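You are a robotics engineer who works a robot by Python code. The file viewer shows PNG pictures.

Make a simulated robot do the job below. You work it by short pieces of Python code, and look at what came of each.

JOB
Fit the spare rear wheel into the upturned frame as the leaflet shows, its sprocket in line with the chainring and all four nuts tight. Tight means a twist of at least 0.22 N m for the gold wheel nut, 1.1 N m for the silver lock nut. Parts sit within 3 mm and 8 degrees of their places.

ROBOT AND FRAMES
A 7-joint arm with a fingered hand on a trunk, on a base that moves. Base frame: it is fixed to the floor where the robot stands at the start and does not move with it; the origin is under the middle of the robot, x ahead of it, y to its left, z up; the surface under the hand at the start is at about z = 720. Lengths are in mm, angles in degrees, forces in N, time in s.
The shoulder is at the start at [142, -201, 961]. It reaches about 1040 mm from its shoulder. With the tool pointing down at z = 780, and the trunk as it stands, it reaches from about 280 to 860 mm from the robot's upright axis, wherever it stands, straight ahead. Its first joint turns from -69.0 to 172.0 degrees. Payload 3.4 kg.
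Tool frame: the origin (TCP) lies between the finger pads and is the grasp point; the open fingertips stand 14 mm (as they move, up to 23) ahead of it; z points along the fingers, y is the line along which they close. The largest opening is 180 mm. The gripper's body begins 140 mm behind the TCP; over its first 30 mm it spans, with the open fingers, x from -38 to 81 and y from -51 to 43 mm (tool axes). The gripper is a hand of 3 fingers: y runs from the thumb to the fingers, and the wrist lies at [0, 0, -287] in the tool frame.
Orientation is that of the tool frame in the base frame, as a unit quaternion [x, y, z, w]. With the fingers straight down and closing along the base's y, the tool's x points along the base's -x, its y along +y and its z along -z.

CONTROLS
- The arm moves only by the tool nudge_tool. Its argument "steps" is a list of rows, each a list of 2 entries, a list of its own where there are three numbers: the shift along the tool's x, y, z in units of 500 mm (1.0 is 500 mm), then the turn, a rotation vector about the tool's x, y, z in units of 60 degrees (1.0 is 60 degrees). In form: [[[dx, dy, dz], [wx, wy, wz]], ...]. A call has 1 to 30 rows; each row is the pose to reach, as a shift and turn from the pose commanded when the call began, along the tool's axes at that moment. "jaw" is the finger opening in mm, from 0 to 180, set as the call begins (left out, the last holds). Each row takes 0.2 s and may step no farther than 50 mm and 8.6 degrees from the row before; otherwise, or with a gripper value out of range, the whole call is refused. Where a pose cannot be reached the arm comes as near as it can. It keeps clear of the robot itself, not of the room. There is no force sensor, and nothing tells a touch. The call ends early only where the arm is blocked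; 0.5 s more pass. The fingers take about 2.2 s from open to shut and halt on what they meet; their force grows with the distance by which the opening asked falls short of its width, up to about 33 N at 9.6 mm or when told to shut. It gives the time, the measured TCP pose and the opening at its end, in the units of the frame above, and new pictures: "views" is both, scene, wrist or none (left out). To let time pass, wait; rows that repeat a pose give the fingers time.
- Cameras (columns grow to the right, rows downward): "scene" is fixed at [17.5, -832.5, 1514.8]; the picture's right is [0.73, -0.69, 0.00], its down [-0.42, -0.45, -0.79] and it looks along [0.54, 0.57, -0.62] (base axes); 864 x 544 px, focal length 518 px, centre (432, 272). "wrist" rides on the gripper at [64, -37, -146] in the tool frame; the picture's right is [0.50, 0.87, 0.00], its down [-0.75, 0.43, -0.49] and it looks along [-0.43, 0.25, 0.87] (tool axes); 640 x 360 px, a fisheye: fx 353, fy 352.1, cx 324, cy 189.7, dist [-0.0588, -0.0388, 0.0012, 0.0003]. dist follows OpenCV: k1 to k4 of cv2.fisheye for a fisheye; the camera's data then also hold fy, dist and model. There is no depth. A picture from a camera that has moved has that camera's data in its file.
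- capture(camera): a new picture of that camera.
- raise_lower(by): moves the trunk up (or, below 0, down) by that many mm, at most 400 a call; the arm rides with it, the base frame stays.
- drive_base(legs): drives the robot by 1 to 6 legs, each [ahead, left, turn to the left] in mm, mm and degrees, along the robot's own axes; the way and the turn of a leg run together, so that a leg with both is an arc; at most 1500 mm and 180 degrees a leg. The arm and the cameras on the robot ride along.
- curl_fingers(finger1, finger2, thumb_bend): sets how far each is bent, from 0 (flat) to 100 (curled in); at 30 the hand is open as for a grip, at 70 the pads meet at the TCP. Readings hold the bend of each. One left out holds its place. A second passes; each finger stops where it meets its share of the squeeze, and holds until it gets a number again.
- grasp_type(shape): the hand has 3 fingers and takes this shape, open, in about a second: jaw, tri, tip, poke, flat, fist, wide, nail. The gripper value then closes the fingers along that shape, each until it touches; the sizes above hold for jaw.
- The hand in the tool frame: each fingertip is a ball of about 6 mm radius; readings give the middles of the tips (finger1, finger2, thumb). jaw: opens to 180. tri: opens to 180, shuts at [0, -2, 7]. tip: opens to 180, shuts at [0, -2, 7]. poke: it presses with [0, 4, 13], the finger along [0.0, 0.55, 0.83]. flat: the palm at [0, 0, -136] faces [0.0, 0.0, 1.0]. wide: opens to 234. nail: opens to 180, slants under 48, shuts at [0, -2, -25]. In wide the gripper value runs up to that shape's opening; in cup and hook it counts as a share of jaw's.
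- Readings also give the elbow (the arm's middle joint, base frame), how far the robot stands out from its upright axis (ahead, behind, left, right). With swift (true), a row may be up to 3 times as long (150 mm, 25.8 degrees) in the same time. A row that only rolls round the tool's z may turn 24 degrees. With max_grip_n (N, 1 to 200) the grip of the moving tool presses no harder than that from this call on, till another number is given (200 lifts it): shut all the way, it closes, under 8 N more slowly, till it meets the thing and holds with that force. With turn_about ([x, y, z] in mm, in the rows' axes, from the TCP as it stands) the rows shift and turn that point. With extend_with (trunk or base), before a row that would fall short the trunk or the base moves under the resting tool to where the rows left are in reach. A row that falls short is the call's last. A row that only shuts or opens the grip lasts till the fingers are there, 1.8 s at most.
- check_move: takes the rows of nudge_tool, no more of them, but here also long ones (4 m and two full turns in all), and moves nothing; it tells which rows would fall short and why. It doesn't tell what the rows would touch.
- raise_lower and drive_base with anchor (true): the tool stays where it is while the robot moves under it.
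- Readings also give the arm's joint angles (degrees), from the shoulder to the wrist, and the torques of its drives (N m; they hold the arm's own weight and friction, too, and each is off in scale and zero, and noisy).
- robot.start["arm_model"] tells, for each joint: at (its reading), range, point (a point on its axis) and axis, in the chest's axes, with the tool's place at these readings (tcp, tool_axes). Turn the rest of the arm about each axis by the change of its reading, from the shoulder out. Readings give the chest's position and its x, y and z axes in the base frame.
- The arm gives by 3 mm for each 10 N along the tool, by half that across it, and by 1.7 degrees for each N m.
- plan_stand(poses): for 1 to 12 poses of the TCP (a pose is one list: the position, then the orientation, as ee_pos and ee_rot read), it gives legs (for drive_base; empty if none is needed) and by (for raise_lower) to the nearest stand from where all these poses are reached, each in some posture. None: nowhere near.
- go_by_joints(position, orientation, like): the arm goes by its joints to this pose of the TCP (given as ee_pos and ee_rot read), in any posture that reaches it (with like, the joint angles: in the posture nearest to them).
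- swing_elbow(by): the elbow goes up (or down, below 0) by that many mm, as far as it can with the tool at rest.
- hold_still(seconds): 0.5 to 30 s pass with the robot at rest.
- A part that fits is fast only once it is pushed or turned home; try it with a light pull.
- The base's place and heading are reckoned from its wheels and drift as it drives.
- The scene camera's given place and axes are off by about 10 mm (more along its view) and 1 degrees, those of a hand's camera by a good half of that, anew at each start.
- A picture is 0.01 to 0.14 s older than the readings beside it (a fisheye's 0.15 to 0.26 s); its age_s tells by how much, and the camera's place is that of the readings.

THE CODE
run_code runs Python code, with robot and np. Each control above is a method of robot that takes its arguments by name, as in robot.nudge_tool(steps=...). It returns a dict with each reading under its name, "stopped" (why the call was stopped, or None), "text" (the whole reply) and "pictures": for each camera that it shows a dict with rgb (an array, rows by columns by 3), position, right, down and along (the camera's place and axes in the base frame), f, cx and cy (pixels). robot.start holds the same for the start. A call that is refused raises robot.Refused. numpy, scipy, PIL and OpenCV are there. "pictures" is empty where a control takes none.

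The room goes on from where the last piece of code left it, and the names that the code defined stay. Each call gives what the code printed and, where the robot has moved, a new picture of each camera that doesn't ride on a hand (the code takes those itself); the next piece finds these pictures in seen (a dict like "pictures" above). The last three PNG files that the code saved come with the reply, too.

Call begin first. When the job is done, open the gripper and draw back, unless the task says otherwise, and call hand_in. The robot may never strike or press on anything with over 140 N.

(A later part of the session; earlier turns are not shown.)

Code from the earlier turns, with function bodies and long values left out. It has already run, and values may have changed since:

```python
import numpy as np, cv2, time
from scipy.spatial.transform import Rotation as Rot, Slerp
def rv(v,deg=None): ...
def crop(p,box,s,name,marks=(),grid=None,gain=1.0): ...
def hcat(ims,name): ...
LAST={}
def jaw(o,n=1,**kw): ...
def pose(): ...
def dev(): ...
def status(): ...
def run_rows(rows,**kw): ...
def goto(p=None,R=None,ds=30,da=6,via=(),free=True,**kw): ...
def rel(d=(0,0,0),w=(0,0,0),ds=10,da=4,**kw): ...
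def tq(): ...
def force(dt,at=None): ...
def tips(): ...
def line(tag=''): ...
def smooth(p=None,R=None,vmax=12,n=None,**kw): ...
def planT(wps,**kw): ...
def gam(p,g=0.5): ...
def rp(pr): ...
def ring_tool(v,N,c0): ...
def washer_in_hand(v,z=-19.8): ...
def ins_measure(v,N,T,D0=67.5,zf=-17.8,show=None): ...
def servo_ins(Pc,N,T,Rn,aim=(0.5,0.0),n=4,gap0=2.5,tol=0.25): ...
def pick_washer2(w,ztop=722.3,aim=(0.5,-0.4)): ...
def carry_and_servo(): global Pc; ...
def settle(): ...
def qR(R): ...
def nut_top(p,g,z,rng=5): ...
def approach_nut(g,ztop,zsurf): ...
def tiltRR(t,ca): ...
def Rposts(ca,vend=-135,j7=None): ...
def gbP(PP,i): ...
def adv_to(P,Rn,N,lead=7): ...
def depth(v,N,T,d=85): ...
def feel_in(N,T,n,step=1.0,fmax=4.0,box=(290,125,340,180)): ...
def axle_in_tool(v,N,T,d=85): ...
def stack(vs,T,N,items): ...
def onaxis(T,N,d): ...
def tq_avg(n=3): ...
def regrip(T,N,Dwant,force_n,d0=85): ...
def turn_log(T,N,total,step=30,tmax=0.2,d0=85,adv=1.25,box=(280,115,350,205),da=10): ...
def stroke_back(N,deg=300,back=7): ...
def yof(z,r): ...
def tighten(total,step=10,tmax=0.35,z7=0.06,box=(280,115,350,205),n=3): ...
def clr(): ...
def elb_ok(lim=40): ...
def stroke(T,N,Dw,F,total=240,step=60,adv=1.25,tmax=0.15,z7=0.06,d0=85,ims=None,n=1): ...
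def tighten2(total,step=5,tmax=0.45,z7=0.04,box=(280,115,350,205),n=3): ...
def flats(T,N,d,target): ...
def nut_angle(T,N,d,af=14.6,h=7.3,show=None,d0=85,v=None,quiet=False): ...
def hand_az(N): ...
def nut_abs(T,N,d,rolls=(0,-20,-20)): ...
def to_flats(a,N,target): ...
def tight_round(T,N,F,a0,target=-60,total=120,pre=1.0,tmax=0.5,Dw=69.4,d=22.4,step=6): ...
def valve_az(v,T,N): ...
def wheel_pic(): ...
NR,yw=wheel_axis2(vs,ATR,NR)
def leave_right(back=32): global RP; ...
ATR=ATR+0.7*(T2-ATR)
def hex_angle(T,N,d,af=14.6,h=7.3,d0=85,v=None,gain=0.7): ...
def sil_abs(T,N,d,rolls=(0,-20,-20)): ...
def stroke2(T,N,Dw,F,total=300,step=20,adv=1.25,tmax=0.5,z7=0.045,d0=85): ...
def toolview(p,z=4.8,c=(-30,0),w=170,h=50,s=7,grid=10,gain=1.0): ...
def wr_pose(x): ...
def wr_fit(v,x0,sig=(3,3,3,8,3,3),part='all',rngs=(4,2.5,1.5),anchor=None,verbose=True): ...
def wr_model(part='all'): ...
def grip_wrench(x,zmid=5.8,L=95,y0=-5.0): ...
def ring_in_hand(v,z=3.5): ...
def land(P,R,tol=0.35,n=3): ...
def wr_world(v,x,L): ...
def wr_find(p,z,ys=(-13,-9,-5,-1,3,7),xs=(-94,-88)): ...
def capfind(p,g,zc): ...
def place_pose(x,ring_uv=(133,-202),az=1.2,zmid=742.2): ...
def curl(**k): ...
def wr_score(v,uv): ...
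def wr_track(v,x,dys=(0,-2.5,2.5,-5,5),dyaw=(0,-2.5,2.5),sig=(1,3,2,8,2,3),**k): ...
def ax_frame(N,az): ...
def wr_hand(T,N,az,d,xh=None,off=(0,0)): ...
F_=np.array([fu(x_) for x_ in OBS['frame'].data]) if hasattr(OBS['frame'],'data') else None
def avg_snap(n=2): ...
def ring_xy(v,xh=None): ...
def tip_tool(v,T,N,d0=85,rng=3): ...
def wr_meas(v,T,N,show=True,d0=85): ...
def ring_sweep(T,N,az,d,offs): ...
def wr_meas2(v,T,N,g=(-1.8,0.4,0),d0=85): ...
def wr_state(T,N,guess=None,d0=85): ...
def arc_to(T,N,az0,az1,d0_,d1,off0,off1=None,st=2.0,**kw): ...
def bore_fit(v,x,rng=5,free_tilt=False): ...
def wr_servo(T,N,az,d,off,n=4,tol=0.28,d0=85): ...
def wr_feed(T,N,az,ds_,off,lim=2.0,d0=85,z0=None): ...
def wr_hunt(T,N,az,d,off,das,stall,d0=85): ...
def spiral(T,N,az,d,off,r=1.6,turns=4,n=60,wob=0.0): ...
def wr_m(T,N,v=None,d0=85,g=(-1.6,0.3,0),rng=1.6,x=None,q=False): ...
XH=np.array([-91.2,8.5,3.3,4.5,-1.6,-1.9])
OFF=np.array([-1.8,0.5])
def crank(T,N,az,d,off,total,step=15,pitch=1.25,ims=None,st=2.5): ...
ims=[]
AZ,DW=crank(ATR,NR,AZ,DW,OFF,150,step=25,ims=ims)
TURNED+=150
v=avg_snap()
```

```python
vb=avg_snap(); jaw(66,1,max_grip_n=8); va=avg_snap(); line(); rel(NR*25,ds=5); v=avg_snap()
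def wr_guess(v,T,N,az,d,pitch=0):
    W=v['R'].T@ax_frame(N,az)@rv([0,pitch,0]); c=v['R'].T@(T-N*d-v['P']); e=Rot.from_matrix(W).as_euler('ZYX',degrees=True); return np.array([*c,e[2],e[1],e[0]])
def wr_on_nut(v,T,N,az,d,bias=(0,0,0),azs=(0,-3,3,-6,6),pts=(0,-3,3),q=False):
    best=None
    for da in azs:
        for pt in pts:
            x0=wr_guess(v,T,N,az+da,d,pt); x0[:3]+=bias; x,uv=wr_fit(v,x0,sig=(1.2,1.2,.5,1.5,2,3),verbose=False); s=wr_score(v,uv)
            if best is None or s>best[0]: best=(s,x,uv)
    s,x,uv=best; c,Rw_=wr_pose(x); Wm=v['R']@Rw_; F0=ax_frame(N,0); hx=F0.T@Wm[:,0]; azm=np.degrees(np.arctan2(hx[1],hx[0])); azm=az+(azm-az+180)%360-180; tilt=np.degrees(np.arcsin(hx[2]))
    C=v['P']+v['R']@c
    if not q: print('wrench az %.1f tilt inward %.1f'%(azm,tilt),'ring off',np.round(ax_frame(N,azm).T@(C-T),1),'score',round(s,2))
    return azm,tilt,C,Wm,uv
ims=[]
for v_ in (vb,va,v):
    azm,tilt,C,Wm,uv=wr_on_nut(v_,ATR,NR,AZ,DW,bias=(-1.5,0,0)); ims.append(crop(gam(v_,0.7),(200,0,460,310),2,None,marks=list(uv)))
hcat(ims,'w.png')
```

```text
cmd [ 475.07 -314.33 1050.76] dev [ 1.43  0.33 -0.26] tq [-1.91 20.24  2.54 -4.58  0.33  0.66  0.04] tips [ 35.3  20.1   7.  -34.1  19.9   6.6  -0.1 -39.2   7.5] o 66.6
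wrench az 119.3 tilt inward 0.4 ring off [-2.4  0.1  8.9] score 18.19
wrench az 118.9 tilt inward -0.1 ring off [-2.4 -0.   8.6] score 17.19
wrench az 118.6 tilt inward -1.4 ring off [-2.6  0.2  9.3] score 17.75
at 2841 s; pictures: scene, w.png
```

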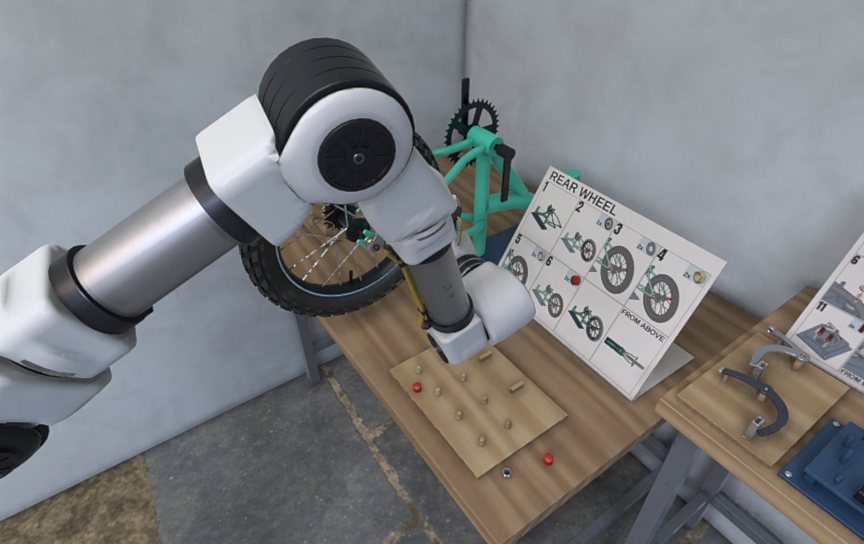

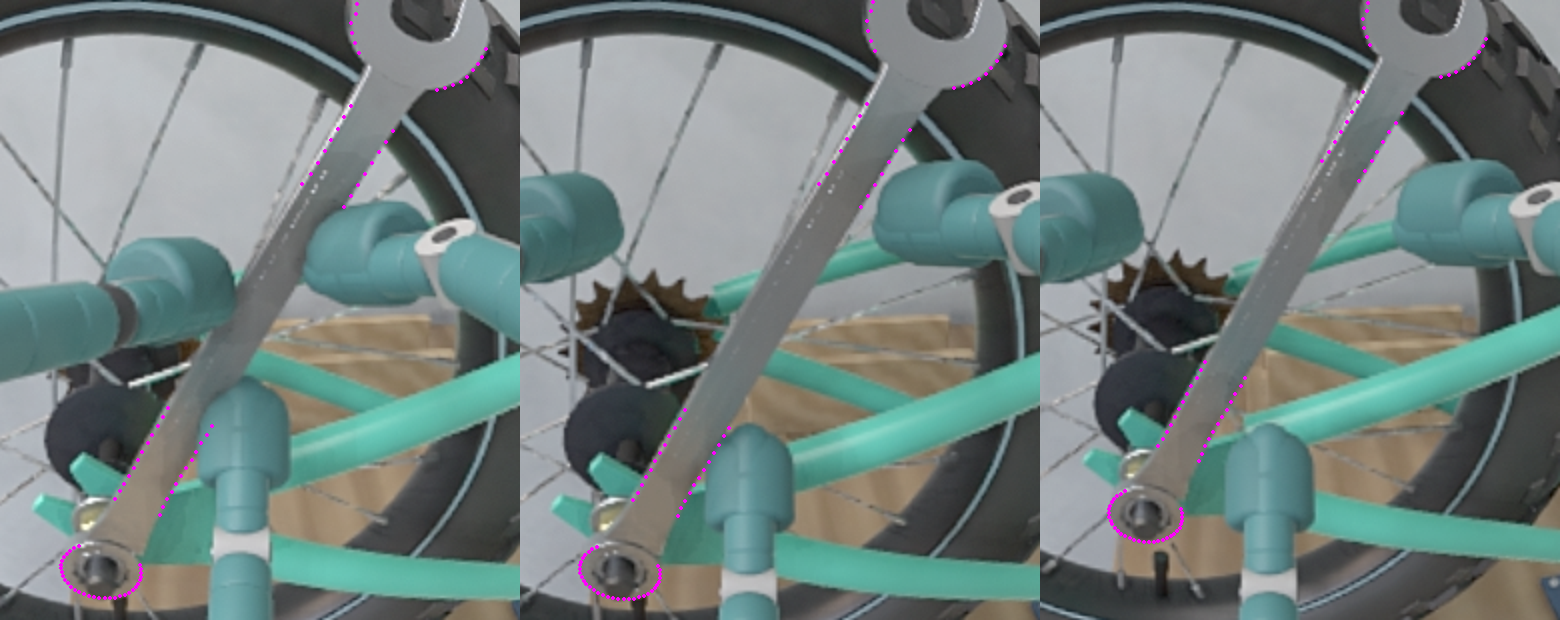

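```python
r_=np.hypot(F_[:,0],F_[:,2]); a_=np.degrees(np.arctan2(F_[:,2],-F_[:,0]))%360
for lo in range(40,220,20):
    m=(r_>=lo)&(r_<lo+20); print(lo,[ (round(F_[m&s,1].min(),1),round(F_[m&s,1].max(),1)) if (m&s).any() else None for s in ((a_>130)&(a_<180),(a_>=180)&(a_<230))],end=' | ')
XF=np.array([91.,-4,4.2,0,0,180]); XN=np.array([-91.,-4,4.2,0,0,0])
P,R=wr_hand(ATR,NR,azm,DW-25,xh=XF); Rc=pose()[1]; Pc=pose()[0]
rows=[(Pc+(P-Pc)*t,R@rv([0,0,180*(1-t)])) for t in np.arange(1,25)/24]; rows=[(Pc,R@rv([0,0,180]))]+rows
planT(rows[::3]); run_rows(rows); status(); jaw(46); v=avg_snap(); az2,tilt,C,Wm,uv=wr_on_nut(v,ATR,NR,azm,DW); crop(gam(v,0.7),(200,0,460,310),3,'w.png',marks=list(uv))
```

```text
40 [(np.float64(-78.2), np.float64(77.8)), (np.float64(-78.2), np.float64(77.8))] | 60 [(np.float64(-78.2), np.float64(77.8)), (np.float64(-81.2), np.float64(77.8))] | 80 [(np.float64(-78.2), np.float64(77.8)), (np.float64(-81.2), np.float64(77.8))] | 100 [(np.float64(-78.2), np.float64(77.8)), (np.float64(-78.2), np.float64(77.8))] | 120 [(np.float64(-75.2), np.float64(74.8)), (np.float64(-75.2), np.float64(74.8))] | 140 [(np.float64(-72.2), np.float64(71.8)), (np.float64(-72.2), np.float64(71.8))] | 160 [(np.float64(-69.2), np.float64(68.8)), (np.float64(-69.2), np.float64(68.8))] | 180 [(np.float64(-66.2), np.float64(65.8)), (np.float64(-66.2), np.float64(65.8))] | 200 [(np.float64(-63.2), np.float64(62.8)), (np.float64(-63.2), np.float64(62.8))] | ikerr 0.1 q [  41.  126. -111.  100.   71.   77.  -37.] {'palm': (166, 'wheel'), 'cam': (151, 'wheel'), 'fing': (54, 'wheel'), 'upper': (386, 'wheel'), 'elbow': (360, 'wheel'), 'fore': (269, 'wheel'), 'wrist': (258, 'table')}
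t 2847.0 pos [ 471.5 -339.1 1051. ] z [ 0.23  0.97 -0.  ] y [-0.85  0.2   0.48] dev [-0.35 -1.1  -0.32] [-0.14  0.22 -0.15] open 66.6 q [40.2, 126.8, -110.6, 100.8, 71.4, 77.9, -37.4] elbow [156.7, -628.7, 1334.8]
wrench az 118.5 tilt inward 2.3 ring off [1.7 0.  9.7] score 21.71
at 2849 s; pictures: scene, w.png
```

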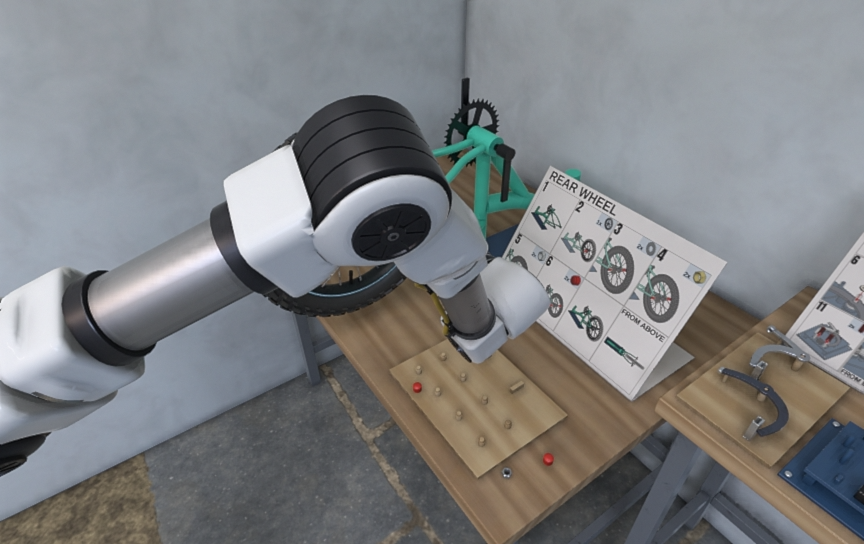

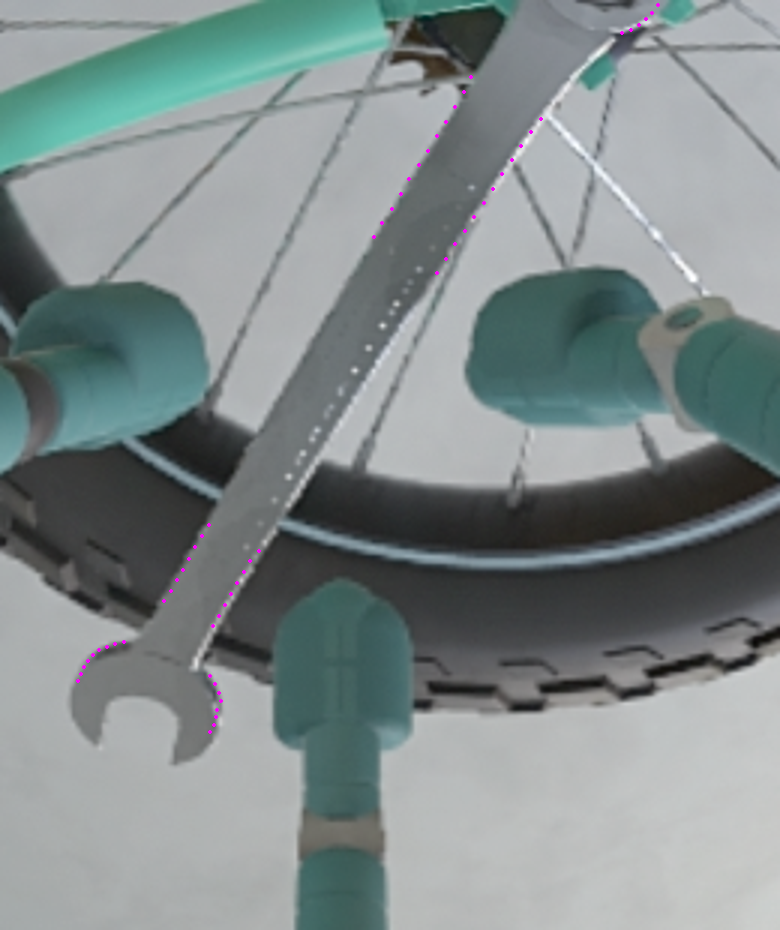

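```python
def wr_hand(T,N,az,d,xh=None,off=(0,0),tilt=0.0):
    xh=XH if xh is None else xh; c,Rw_=wr_pose(xh); W=ax_frame(N,az)@rv([0,-tilt,0]); R=W@Rw_.T; return T-N*d+ax_frame(N,az)@[off[0],off[1],0]-R@c,R
def wr_take(T,N,az,d,flip,tilt=0.0,L=91,F=6,tb=72):
    """from 25 mm back with the fingers open: go in round the handle and take the wide stance"""
    global XH
    s=1 if flip else -1; xh=np.array([s*L,-4.5,4.3,0,0,180. if flip else 0.]); off=(0,0)
    run_rows([wr_hand(T,N,az,d-k,xh,off,tilt) for k in (24,18,12,7,3,0)]); xh[1]=-1.8; goto(*wr_hand(T,N,az,d,xh,off,tilt),ds=2,free=False)
    jaw(31,1,max_grip_n=F); curl(thumb_bend=67); curl(thumb_bend=tb); line(); XH=xh.copy(); XH[1]=(tips()[:2,1].mean()+tips()[2,1])/2-0.5; return XH
def crank(T,N,az,d,total,step=30,tilts=(0,0),off=(0,0),pitch=1.25,ims=None,st=2.5,box=(200,0,460,310),s_=1):
    a0=az; d0_=d; done=0
    while done<total-.1:
        s=min(step,total-done); n=max(2,int(np.ceil(s/st))); rows=[]
        for t in done+s*np.arange(1,n+1)/n: rows.append(wr_hand(T,N,a0+t,d0_+pitch*t/360,off=off,tilt=np.interp(t,np.linspace(0,total,len(tilts)),tilts)))
        run_rows(rows); done+=s; az=a0+done; d=d0_+pitch*done/360; v=avg_snap(); t=tq(); tp=tips()
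        print('az %.0f d %.2f'%(az,d),'t7',t[6],'tips y',tp[:,1],'z',tp[:,2],'o',LAST['opening'],'dev',np.round(dev()[0]@pose()[1],1),'clr',elb_ok(),'J7',LAST['joint angles'][6])
        if ims is not None: ims.append(crop(gam(v,0.7),box,s_,None))
        if tp[:2,1].mean()-tp[2,1]<15: print('grip lost?'); break
    return az,d
print(wr_take(ATR,NR,118.6,DW,True,tilt=0.7,L=104)); v=avg_snap(); wr_on_nut(v,ATR,NR,118.6,DW); ims=[crop(gam(v,0.7),(200,0,460,310),1,None)]
AZ,DW=crank(ATR,NR,118.6,DW,125,step=25,tilts=(0.7,-1.8,-1.8,-1.8,-1.8,0),ims=ims); hcat(ims,'w.png')
```

```text
cmd [ 485.61 -314.3  1061.73] dev [ 1.49 -2.    0.47] tq [-3.64 18.17  4.44 -4.6   0.3   0.81  0.08] tips [ 19.8  12.1   7.2 -18.6  12.8   5.9  -0.3  -9.5   6.7] o 14.0
[104.     0.97   4.3    0.     0.   180.  ]
wrench az 116.4 tilt inward 1.2 ring off [0.2 0.5 9.4] score 20.56
az 144 d 9.46 t7 -0.01 tips y [13.8 15.2 -8.3] z [7.8 8.1 6.5] o 14.3 dev [-0.3  1.2  0.9] clr 233 J7 -10.3
az 169 d 9.55 t7 0.05 tips y [13.8 15.2 -6.9] z [7.8 8.1 7.2] o 14.4 dev [-0.3 -0.4  1.2] clr 196 J7 14.6
az 194 d 9.64 t7 0.05 tips y [13.8 15.4 -6.9] z [7.8 8.4 7.2] o 14.5 dev [-0.1 -0.9 -0.1] clr 156 J7 37.3
az 219 d 9.72 t7 0.16 tips y [13.8 14.7 -6.9] z [7.8 7.2 7.2] o 14.4 dev [-0.6 -0.6  1. ] clr 123 J7 57.9
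az 244 d 9.81 t7 0.1 tips y [13.8 14.7 -6.9] z [7.8 7.2 7.2] o 14.3 dev [ 0.7  1.2 -0.6] clr 95 J7 76.9
at 2870 s; pictures: scene, w.png
```

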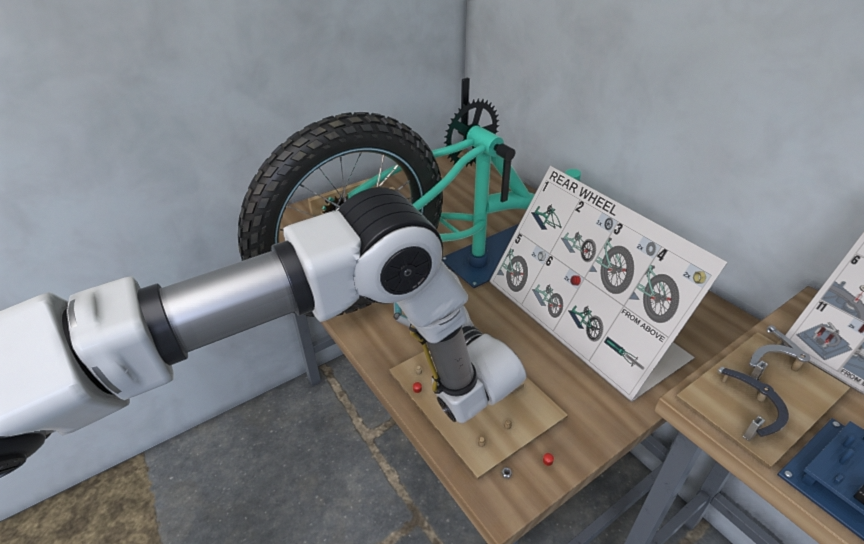

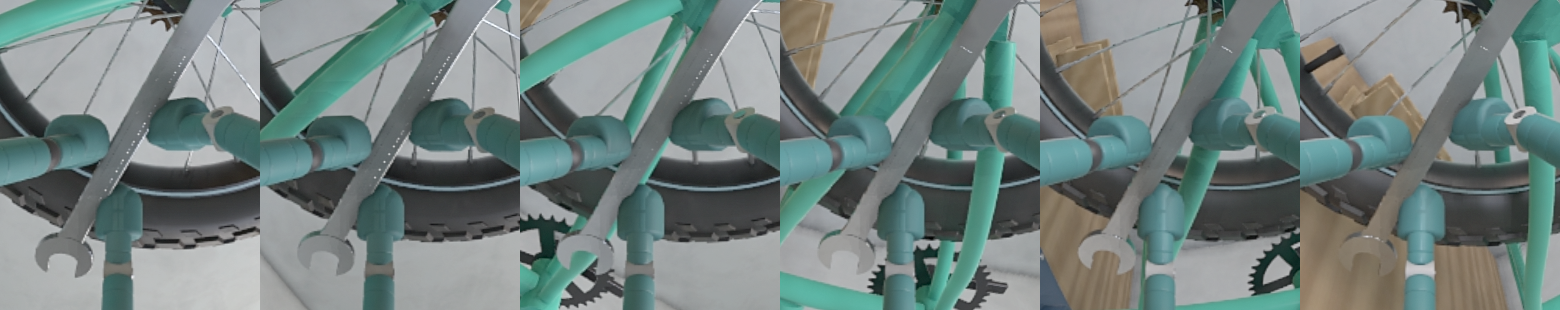

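```python
TURNED+=122
def wr_swap(T,N,az,d,flip,L=91):
    jaw(62,1,max_grip_n=8); rel(N*25,ds=6); xh=np.array([(1 if flip else -1)*L,-4.5,4.3,0,0,180. if flip else 0.]); P,R=wr_hand(T,N,az,d-25,xh); Pc,Rc=pose()
    run_rows([(Pc+(P-Pc)*t,R@rv([0,0,180*(1-t)])) for t in np.arange(0,25)/24]); jaw(46); v=avg_snap(); elb_ok()
    azm,tilt,C,Wm,uv=wr_on_nut(v,T,N,az,d,bias=(-1.8,0,0)); return azm,tilt,v,uv
AZ-=360; azm,tilt,v,uv=wr_swap(ATR,NR,AZ-1.5,DW,False); hcat([crop(gam(v,0.7),(200,0,460,310),2.5,None,marks=list(uv)),crop(gam(v,0.6),(226,215,286,285),9,None)],'w.png'); status()
```

```text
wrench az -119.5 tilt inward -2.8 ring off [-2.8  0.8  9.3] score 23.86
t 2880.8 pos [ 470.7 -337.5  887.5] z [ 0.22  0.97 -0.  ] y [-0.86  0.2  -0.47] dev [ 0.25 -0.07  0.49] [-0.    0.01 -0.07] open 44.7 q [39.0, 102.7, -124.9, 87.1, 83.0, 91.8, -105.0] elbow [233.8, -562.8, 1212.7]
at 2881 s; pictures: scene, w.png
```

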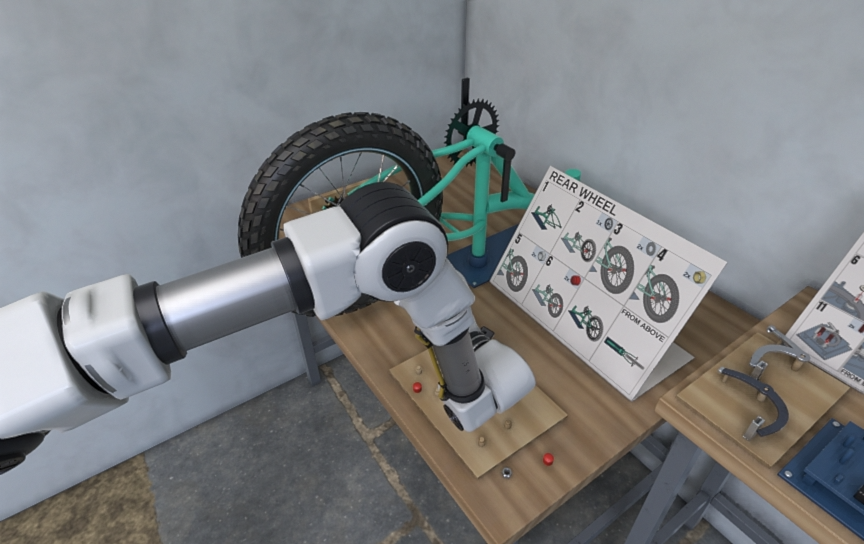

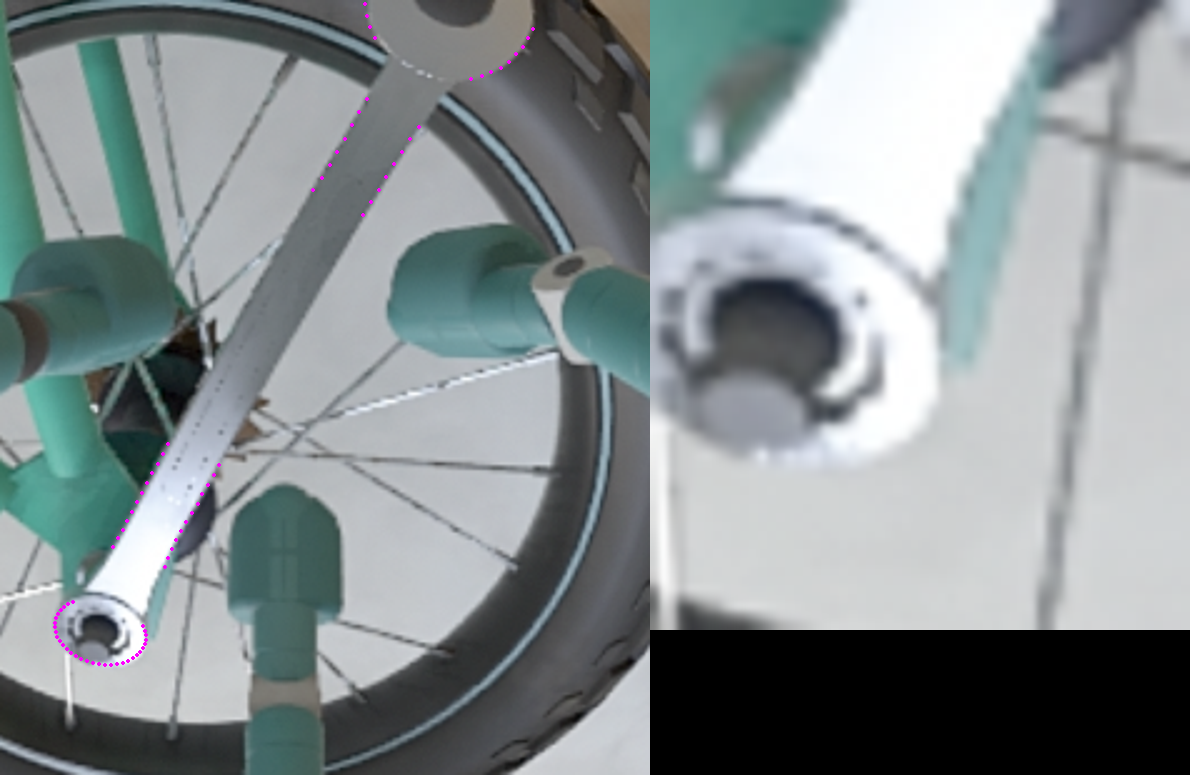

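```python
def wr_cycle(T,N,az,d,tilt_est,a_top=119,a_bot=243,half=False):
    ims=[]; t0=float(np.clip(tilt_est+1.5,-2.5,2.5)); wr_take(T,N,az,d,False,tilt=t0,L=91,F=7)
    az,d=crank(T,N,az,d,a_top-az,step=48,tilts=(t0,0,0,0,0,0),off=(-1.0,0),ims=ims,box=(216,235,276,308),s_=3,st=3)
    if half: return az,d,0,ims
    azm,tilt,v,uv=wr_swap(T,N,az,d,True,L=104); ims.append(crop(gam(v,0.7),(200,0,460,310),0.7,None,marks=list(uv[::3])))
    if abs(azm-az)>8: raise Exception('wrench moved')
    t0=float(np.clip(tilt-1.2,-2.5,2.5)); wr_take(T,N,azm,d,True,tilt=t0,L=104)
    az,d=crank(T,N,azm,d,a_bot-azm,step=42,tilts=(t0,-1.8,-1.8,-1.8,-1.8,0),st=3); az-=360
    azm,tilt,v,uv=wr_swap(T,N,az-2,d,False); ims.append(crop(gam(v,0.6),(216,215,276,288),3,None))
    return azm,d,tilt,ims
AZ=azm; AZ,DW,TL,ims=wr_cycle(ATR,NR,AZ,DW,tilt); TURNED+=360; hcat(ims,'w.png'); print(TURNED)
```

```text
cmd [ 480.1  -316.08  889.57] dev [ 0.   -0.62 -0.57] tq [-1.34 18.64  1.38 -3.74  0.03  0.6   0.01] tips [ 18.7  12.4   7.2 -18.5  12.2   6.5  -0.2 -10.6   7.4] o 14.3
az -72 d 9.98 t7 0.05 tips y [ 11.   12.2 -10.6] z [8.2 6.5 7.4] o 14.4 dev [ 0.3 -2.1 -0.4] clr 110 J7 -69.4
az -24 d 10.14 t7 0.08 tips y [ 11.   11.5 -12.1] z [8.2 6.9 7.4] o 14.9 dev [-0.1 -0.1 -0.6] clr 159 J7 -27.1
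az 24 d 10.31 t7 0.08 tips y [ 11.   11.5 -12.1] z [8.2 6.9 7.4] o 15.1 dev [-0.3  0.6 -0.7] clr 236 J7 26.3
az 72 d 10.48 t7 0.03 tips y [ 11.   11.5 -12.1] z [8.2 6.9 7.4] o 15.0 dev [-0.1 -0.1 -0.1] clr 247 J7 85.5
az 119 d 10.64 t7 0.05 tips y [ 11.   11.5 -11.2] z [8.2 6.9 7.6] o 14.8 dev [-0.1 -0.2 -0.3] clr 239 J7 140.3
wrench az 117.9 tilt inward 1.9 ring off [ 0.8  0.4 10.8] score 20.95
 cmd [ 484.74 -312.79 1062.35] dev [ 0.16  0.69 -0.45] tq [-3.03 18.81  4.11 -5.12  0.32  0.75  0.08] tips [ 18.5  11.8   8.4 -19.3  13.2   6.5   0.3  -1.3   4.9] o 8.0
az 160 d 10.79 t7 0.09 tips y [13.5 11.9 -2. ] z [9.  7.5 6.7] o 10.0 dev [-0.2 -0.9  0.3] clr 207 J7 6.0
grip lost?
wrench az -197.5 tilt inward -4.8 ring off [-1.4 -0.3  9.6] score 21.34
672
at 2939 s; pictures: scene, w.png
```

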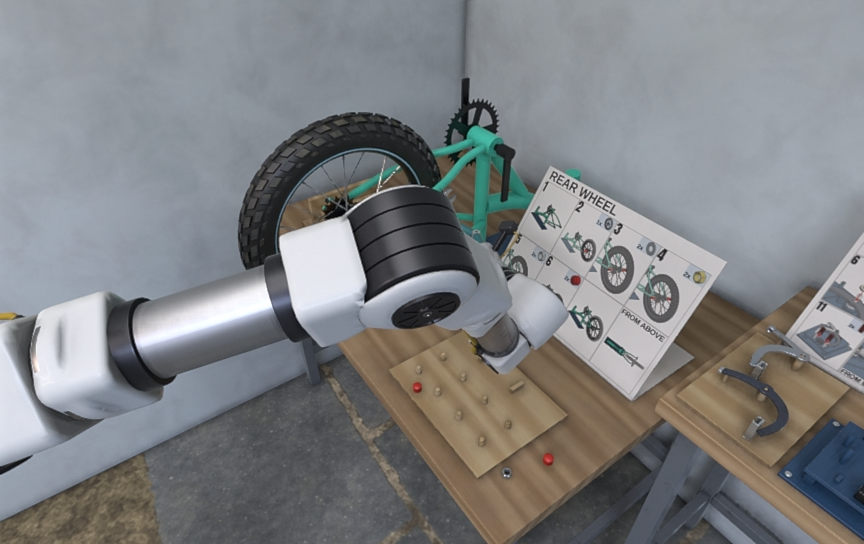

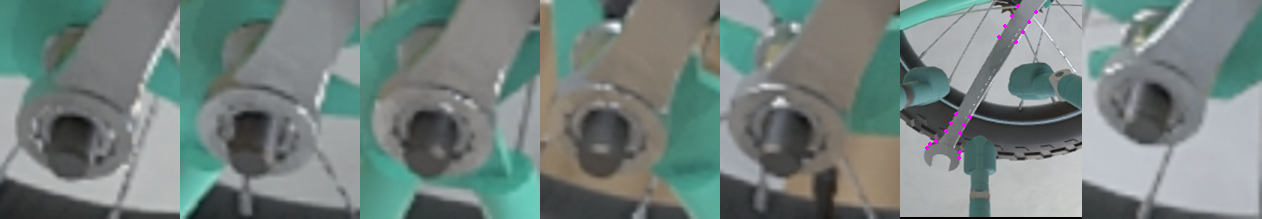

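```python
status(); clr(); v=avg_snap(); crop(gam(v,0.7),(0,0,640,360),2,'w.png'); print(AZ,DW,TL)
```

```text
t 2938.9 pos [ 518.1 -347.6  999.8] z [ 0.22  0.98 -0.  ] y [ 0.36 -0.09 -0.93] dev [ 1.23 -0.61  0.14] [-0.21  0.16  0.26] open 46.3 q [56.8, 119.0, -120.9, 85.8, 65.4, 75.8, -172.8] elbow [179.6, -643.9, 1260.9]
{'palm': (170, 'wheel'), 'cam': (192, 'frame'), 'fing': (66, 'wheel'), 'upper': (398, 'wheel'), 'elbow': (389, 'wheel'), 'fore': (232, 'table'), 'wrist': (207, 'table')} elbow [-176. -489.  292.]
-197.50139655979234 10.785220939221848 -4.7865394328843305
at 2939 s; pictures: w.png
```

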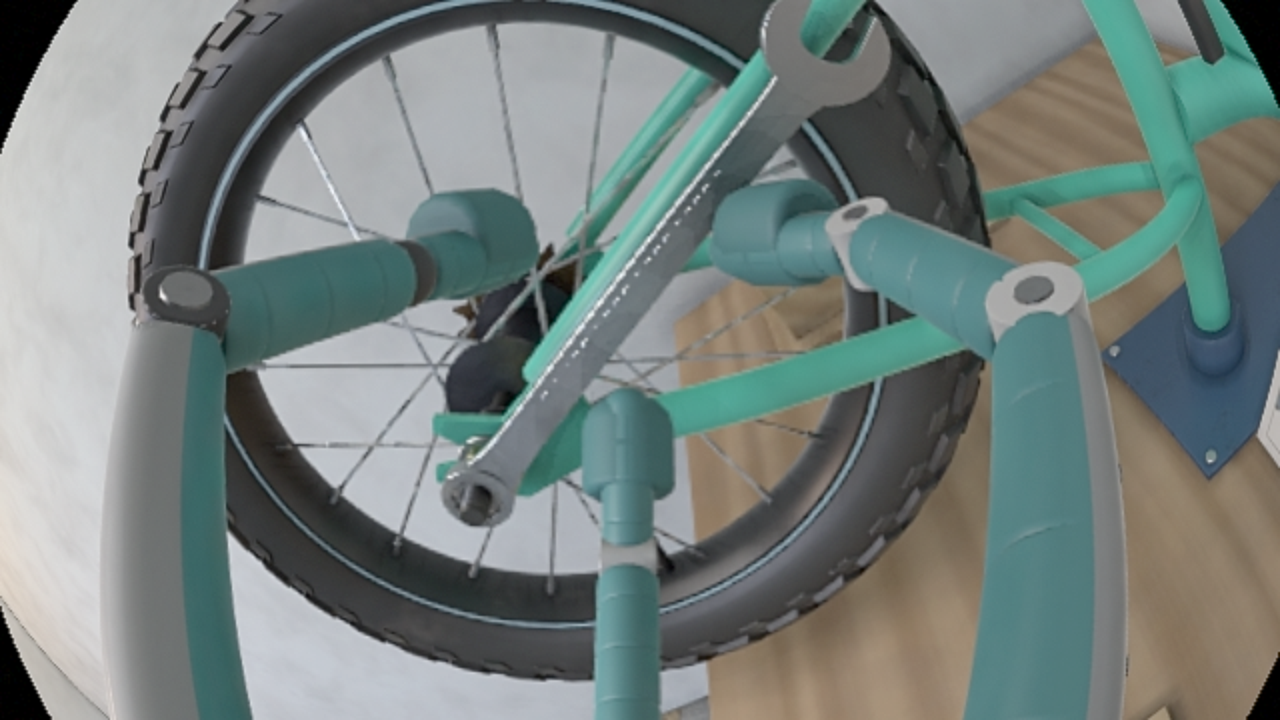

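```python
TURNED-=(243-160)
def wr_fork(T,N,az,d,tilt,L=104):
    global XH
    xh=np.array([L,-5.0,4.0,0,0,180.]); run_rows([wr_hand(T,N,az,d-k,xh,(0,0),tilt) for k in (24,18,12,7,3,0)]); jaw(34,1,max_grip_n=6); XH=xh.copy(); XH[1]=1.0
def crank(T,N,az,d,total,step=30,tilts=(0,0),off=(0,0),pitch=1.25,ims=None,st=2.5,box=(200,0,460,310),s_=1):
    a0=az; d0_=d; done=0
    while done<total-.1:
        s=min(step,total-done); n=max(2,int(np.ceil(s/st))); rows=[]
        for t in done+s*np.arange(1,n+1)/n: rows.append(wr_hand(T,N,a0+t,d0_+pitch*t/360,off=off,tilt=np.interp(t,np.linspace(0,total,len(tilts)),tilts)))
        run_rows(rows); done+=s; az=a0+done; d=d0_+pitch*done/360; v=avg_snap(); t=tq(); tp=tips()
        print('az %.0f d %.2f'%(az,d),'t7',t[6],'tips y',tp[:,1],'z',tp[:,2],'dev',np.round(dev()[0]@pose()[1],1),'clr',elb_ok(),'J7',LAST['joint angles'][6])
        if ims is not None: ims.append(crop(gam(v,0.7),box,s_,None))
        STATE.update(az=az,d=d)
        if tp[:2,1].mean()-tp[2,1]<15: raise Exception('grip lost')
    return az,d
STATE={}
AZ=162.5; xh=np.array([104,-4.5,4.3,0,0,180.]); P,R=wr_hand(ATR,NR,AZ,DW-27,xh); Pc,Rc=pose()
run_rows([(Pc+(P-Pc)*t,R@rv([0,0,-180*(1-t)])) for t in np.arange(0,25)/24]); status(); v=avg_snap(); azm,tilt,C,Wm,uv=wr_on_nut(v,ATR,NR,AZ,DW,bias=(-1.8,0,0))
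t0=float(np.clip(tilt-2.5,-4,2)); wr_fork(ATR,NR,azm,DW,t0); ims=[crop(gam(avg_snap(),0.7),(200,0,460,310),1,None)]
AZ,DW=crank(ATR,NR,azm,DW,243-azm,step=27,tilts=(t0,-2,-2,-1),ims=ims); hcat(ims,'w.png')
```

```text
t 2945.0 pos [ 530.1 -352.5 1003.2] z [ 0.22  0.98 -0.  ] y [-0.29  0.07  0.95] dev [ 2.13 -0.92 -1.9 ] [-0.08  0.07  0.3 ] open 46.3 q [40.0, 114.3, -115.7, 83.0, 75.4, 85.3, 10.9] elbow [207.9, -598.1, 1272.8]
wrench az 163.3 tilt inward -4.4 ring off [-4.1  1.1 11.1] score 19.89
az 190 d 10.88 t7 0.05 tips y [ 11.3  10.8 -23.5] z [6.8 6.4 8.4] dev [-0.6 -1.3  0.1] clr 162 J7 34.4
az 217 d 10.97 t7 0.02 tips y [ 12.   11.9 -23.5] z [6.7 7.1 8.4] dev [-0.8  0.   0.3] clr 125 J7 56.6
az 243 d 11.06 t7 0.07 tips y [ 12.   11.9 -23.5] z [6.7 7.1 8.4] dev [-0.8  0.9  0.5] clr 98 J7 76.3
at 2958 s; pictures: scene, w.png
```

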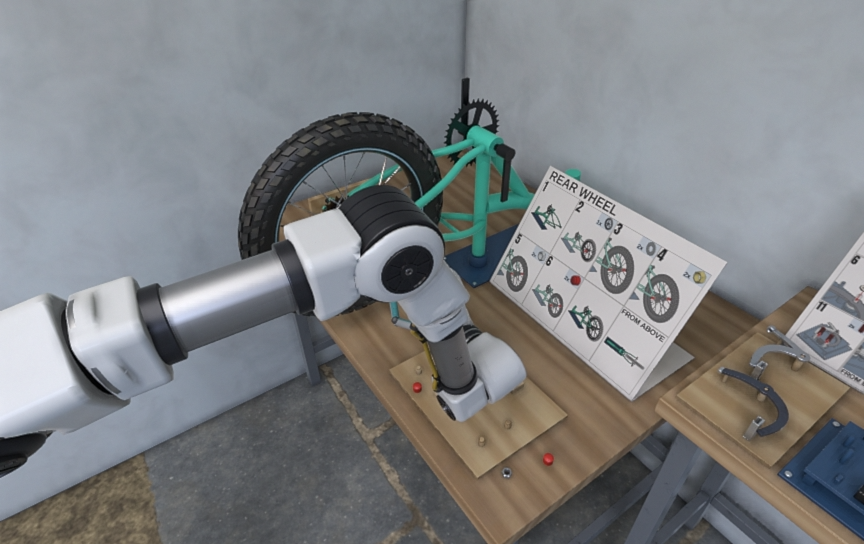

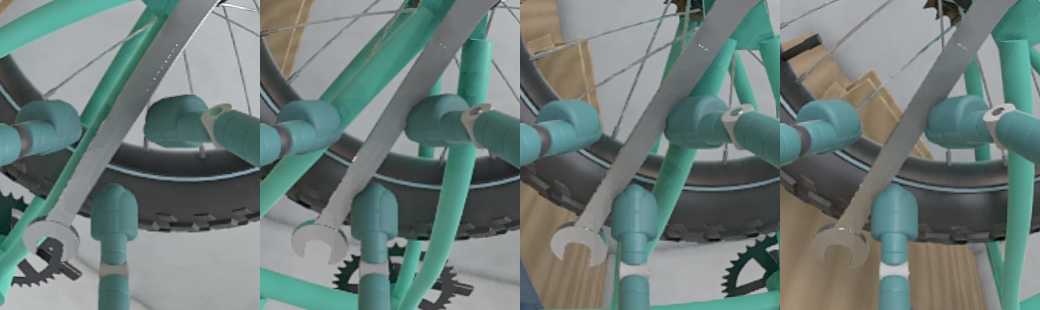

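```python
TURNED+=81; TLOG={False:[],True:[]}
def crank2(T,N,az,d,total,flip,step=12,tilts=(0,0),off=(0,0),pitch=1.25,ims=None,st=3,jump=3.5,box=(216,235,276,308),s_=3):
    """crank in steps; stop when the tangential force has risen by 'jump' over the last three steps"""
    a0=az; d0_=d; done=0; hist=[]; log=[]; seated=False; k=0
    while done<total-.1:
        s=min(step,total-done); n=max(2,int(np.ceil(s/st))); rows=[]
        for t in done+s*np.arange(1,n+1)/n: rows.append(wr_hand(T,N,a0+t,d0_+pitch*t/360,off=off,tilt=np.interp(t,np.linspace(0,total,len(tilts)),tilts)))
        run_rows(rows); done+=s; az=a0+done; d=d0_+pitch*done/360; t=tq_avg(2); tp=tips(); W=ax_frame(N,az); STATE.update(az=az,d=d); elb_ok()
        hist.append(t); TLOG[flip].append((az,t,np.array(LAST['joint angles']))); dF=[float(-force(t-h)@W[:,1]) for h in hist[-4:-1]][::-1]
        log.append('%.0f:%s f%.1f t%.1f'%(az,np.round(dF[:1],1),tp[:2,1].mean(),tp[2,1])); k+=1
        if ims is not None and k%5==0: ims.append(crop(gam(avg_snap(),0.7),box,s_,None))
        if tp[:2,1].mean()-tp[2,1]<15: print(log); raise Exception('grip lost')
        if (len(dF)>=1 and dF[0]>jump) or (flip and tp[:2,1].mean()>14.2) or (not flip and tp[2,1]<-13.6): seated=True; break
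    print(' | '.join(log)); return az,d,seated
AZ-=360; azm,tilt,v,uv=wr_swap(ATR,NR,AZ-2,DW,False); ims=[crop(gam(v,0.6),(216,215,276,288),3,None)]
t0=float(np.clip(tilt+0.8,-3,2)); wr_take(ATR,NR,azm,DW,False,tilt=t0,L=91,F=7); a0=azm
AZ,DW,seated=crank2(ATR,NR,azm,DW,119-azm,False,tilts=(t0,-.5,-.5,-.5,-.5,-.5),off=(-1,0),ims=ims); TURNED+=AZ-a0; print(TURNED,seated); hcat(ims,'w.png')
```

```text
wrench az -118.0 tilt inward -1.5 ring off [-2.7  0.2 10.5] score 24.3
 cmd [ 478.57 -313.46  888.41] dev [ 1.53 -0.34 -0.21] tq [-1.51 18.52  1.27 -3.24 -0.33  0.43  0.01] tips [ 17.8  13.4   6.8 -19.   11.8   7.3   0.3  -8.7   7. ] o 13.9
-106:[] f12.7 t-8.7 | -94:[0.4] f12.9 t-8.7 | -82:[0.3] f12.9 t-8.7 | -70:[-0.2] f12.3 t-8.7 | -58:[0.4] f12.3 t-8.7 | -46:[0.2] f12.3 t-8.7 | -34:[-0.3] f12.3 t-10.1 | -22:[-0.2] f12.6 t-9.5 | -10:[-0.3] f12.1 t-9.5 | 2:[-0.5] f12.1 t-9.5 | 14:[-0.5] f11.4 t-9.5 | 26:[-0.1] f11.4 t-9.5 | 38:[0.] f11.4 t-9.5 | 50:[-1.] f12.6 t-9.0 | 62:[1.1] f12.6 t-8.2 | 74:[-0.3] f12.6 t-8.2 | 86:[0.3] f13.2 t-8.6 | 98:[0.] f13.2 t-8.6 | 110:[0.2] f13.2 t-8.6 | 119:[-0.4] f13.2 t-8.6
907.0451828966702 False
at 3012 s; pictures: scene, w.png
```

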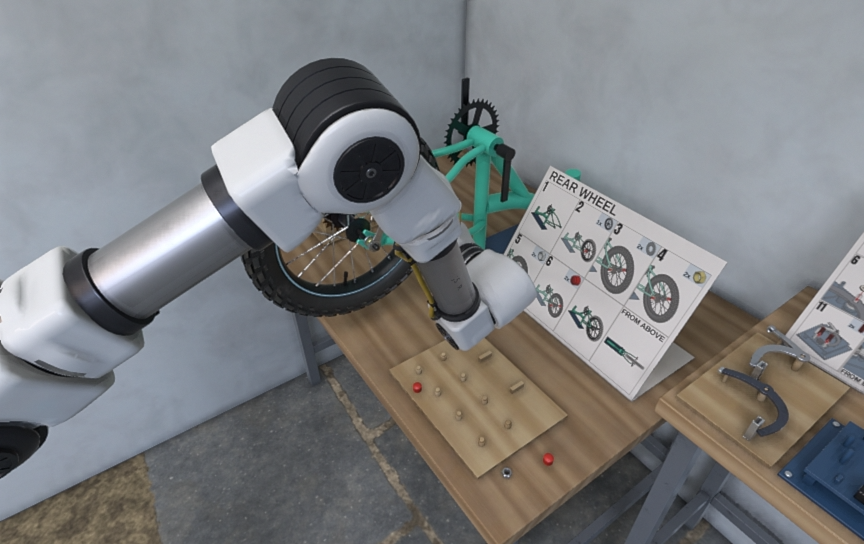

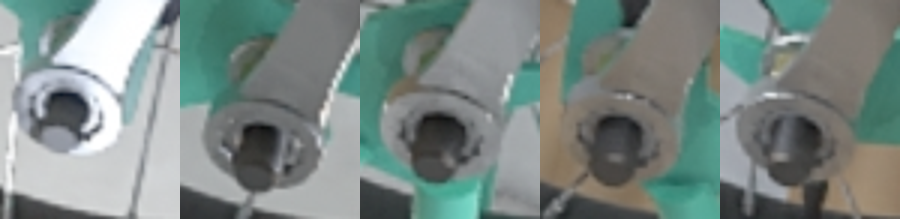

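```python
def flip_pass(T,N,az,d,a_bot=243,step=12):
    azm,tilt,v,uv=wr_swap(T,N,az,d,True,L=104); im=crop(gam(v,0.7),(200,0,460,310),0.7,None,marks=list(uv[::3]))
    if abs(azm-az)>10: raise Exception('wrench moved')
    t0=float(np.clip(tilt-2.5,-3.5,1.5)); wr_fork(T,N,azm,d,t0)
    az,d,seated=crank2(T,N,azm,d,a_bot-azm,True,step=step,tilts=(t0,-2.2,-2.2,-2.2,-2.2,-1)); return az,d,seated,im
def long_pass(T,N,az,d,a_top=119,step=12,ims=None):
    azm,tilt,v,uv=wr_swap(T,N,az-2,d,False); ims.append(crop(gam(v,0.6),(216,215,276,288),3,None))
    if abs(azm-az)>10: raise Exception('wrench moved')
    t0=float(np.clip(tilt+0.8,-3,2)); wr_take(T,N,azm,d,False,tilt=t0,L=91,F=7)
    return crank2(T,N,azm,d,a_top-azm,False,step=step,tilts=(t0,-.5,-.5,-.5,-.5,-.5),off=(-1,0),ims=ims)
a0=AZ; AZ,DW,seated,im=flip_pass(ATR,NR,AZ,DW); TURNED+=AZ-a0; ims=[im]; print(TURNED,seated)
if not seated:
    AZ-=360; a0=AZ; AZ,DW,seated=long_pass(ATR,NR,AZ,DW,step=10,ims=ims); TURNED+=AZ-a0; print(TURNED,seated)
hcat(ims,'w.png')
```

```text
wrench az 117.9 tilt inward 2.0 ring off [ 1.9 -0.2 12.4] score 22.16
130:[] f12.2 t-22.7 | 142:[-0.1] f11.1 t-22.7 | 154:[-0.3] f12.1 t-22.7 | 166:[-0.] f11.2 t-22.7 | 178:[0.3] f11.8 t-22.7 | 190:[0.2] f12.5 t-22.7 | 202:[0.2] f12.0 t-22.7 | 214:[0.2] f12.0 t-22.7 | 226:[0.2] f12.0 t-22.7 | 238:[0.6] f12.1 t-22.7 | 243:[0.] f11.7 t-22.7
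1031.0451828966702 False
wrench az -118.5 tilt inward -1.6 ring off [-2.1  0.8 10.8] score 23.62
 cmd [ 479.45 -312.54  888.76] dev [ 1.85 -1.66 -1.36] tq [-1.01 18.48  1.05 -2.81 -0.42  0.48 -0.03] tips [ 19.8  12.9   8.4 -19.   12.3   7.5   0.3  -9.9   8.2] o 14.0
-109:[] f13.0 t-8.4 | -99:[0.3] f12.9 t-8.4 | -89:[0.] f12.9 t-8.4 | -79:[-0.] f12.9 t-8.9 | -69:[-0.1] f12.9 t-8.9 | -59:[-0.1] f12.9 t-8.9 | -49:[-0.2] f12.9 t-8.9 | -39:[0.2] f12.9 t-8.9 | -29:[-0.8] f12.9 t-8.9 | -19:[-0.1] f12.9 t-8.9 | -9:[-0.5] f12.9 t-8.9 | 1:[-0.4] f12.9 t-8.9 | 11:[-0.1] f12.9 t-8.9 | 21:[-0.4] f12.9 t-8.9 | 31:[-0.5] f12.9 t-8.9 | 41:[-0.9] f12.6 t-8.9 | 51:[0.6] f12.6 t-8.9 | 61:[-0.1] f12.6 t-8.9 | 71:[0.2] f12.6 t-8.9 | 81:[-0.1] f12.6 t-8.9 | 91:[0.] f12.6 t-8.9 | 101:[0.1] f12.4 t-8.9 | 111:[-0.4] f12.4 t-8.9 | 119:[-0.3] f12.4 t-8.9
1267.0451828966702 False
at 3106 s; pictures: scene, w.png
```

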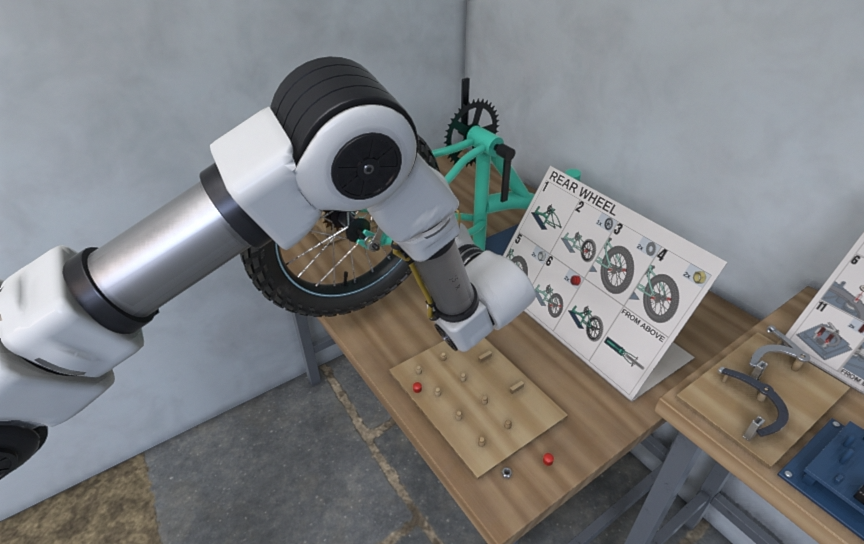

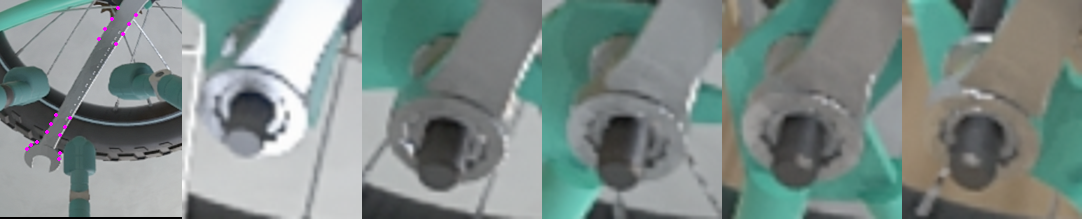

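```python
crank2.__defaults__=(12,(0,0),(0,0),1.0,None,3,3.5,(216,235,276,308),3); DW=12.2
a0=AZ; AZ,DW,seated,im=flip_pass(ATR,NR,AZ,DW,step=10); TURNED+=AZ-a0; ims=[im]; print(TURNED,seated)
if not seated:
    AZ-=360; a0=AZ; AZ,DW,seated=long_pass(ATR,NR,AZ,DW,step=10,ims=ims); TURNED+=AZ-a0; print(TURNED,seated)
hcat(ims,'w.png')
```

```text
wrench az 118.5 tilt inward 0.5 ring off [-1.3  0.3 12.5] score 21.02
129:[] f11.2 t-23.1 | 139:[-0.] f12.8 t-23.1 | 149:[-0.2] f12.2 t-23.1 | 159:[-0.2] f11.9 t-23.1 | 169:[0.2] f11.7 t-23.1 | 179:[-0.1] f12.2 t-23.1 | 189:[0.2] f11.7 t-23.1 | 199:[0.4] f12.2 t-23.1 | 209:[0.4] f12.2 t-23.1 | 219:[-0.2] f11.9 t-23.1 | 229:[0.8] f11.4 t-23.1 | 239:[0.3] f12.1 t-23.1 | 243:[3.2] f12.6 t-23.1
1391.0451828966702 False
wrench az -119.6 tilt inward -5.9 ring off [-2.5  1.2 15. ] score 23.54
 cmd [ 480.1  -316.06  889.83] dev [ 0.9  -2.74 -2.63] tq [-0.77 18.78  1.46 -2.58 -0.57  0.44  0.05] tips [ 18.7  12.2   8.2 -19.3  11.8   6.8   0.2  -2.9   5.5] o 9.7
-110:[] f10.9 t-7.8 | -100:[0.9] f10.9 t-15.8
1408.4223083340078 True
at 3164 s; pictures: scene, w.png
```

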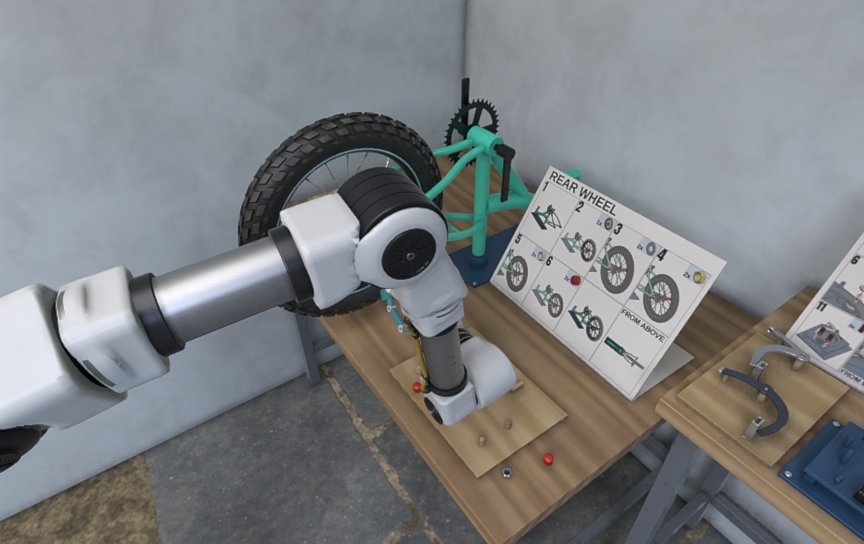

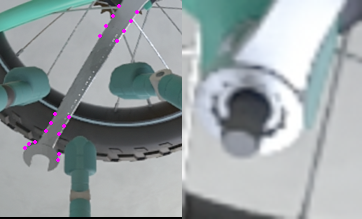

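```python
v=avg_snap(); line(); t_l=tq_avg(3); hcat([crop(gam(v,0.7),(200,0,460,310),3,None),crop(gam(v,0.6),(216,235,286,315),9,None)],'w.png'); wr_on_nut(v,ATR,NR,AZ-3,DW+0.5,bias=(-1.8,0,0))
for az_,t_,q_ in TLOG[False]:
    if abs(az_-AZ)<8: print(round(az_),np.round(-force(t_l-t_)@ax_frame(NR,AZ),1),np.round(q_-LAST['joint angles']))
```

```text
cmd [ 456.85 -308.99  881.66] dev [ 1.65 -5.31  0.64] tq [-0.61 14.63  2.48 -1.29 -1.72 -0.09  0.16] tips [ 20.3  10.8   7.7 -18.6  11.1   7.    0.8 -17.2   9.1] o 19.6
wrench az -110.1 tilt inward 14.6 ring off [ 2.7 -0.3  9.1] score 17.23
-106 [4.  2.5 5.7] [ 5.  1. -2. -1. -2. -0. -5.]
-94 [4.3 2.1 4.8] [ 4.  2. -2.  3. -2. -1.  4.]
-99 [4.9 1.8 5.3] [ 3.  1. -2.  1. -1. -0.  1.]
-100 [ 0.1 -3.4  0.4] [ 0.  0.  0.  0.  0.  0. -0.]
at 3166 s; pictures: scene, w.png
```

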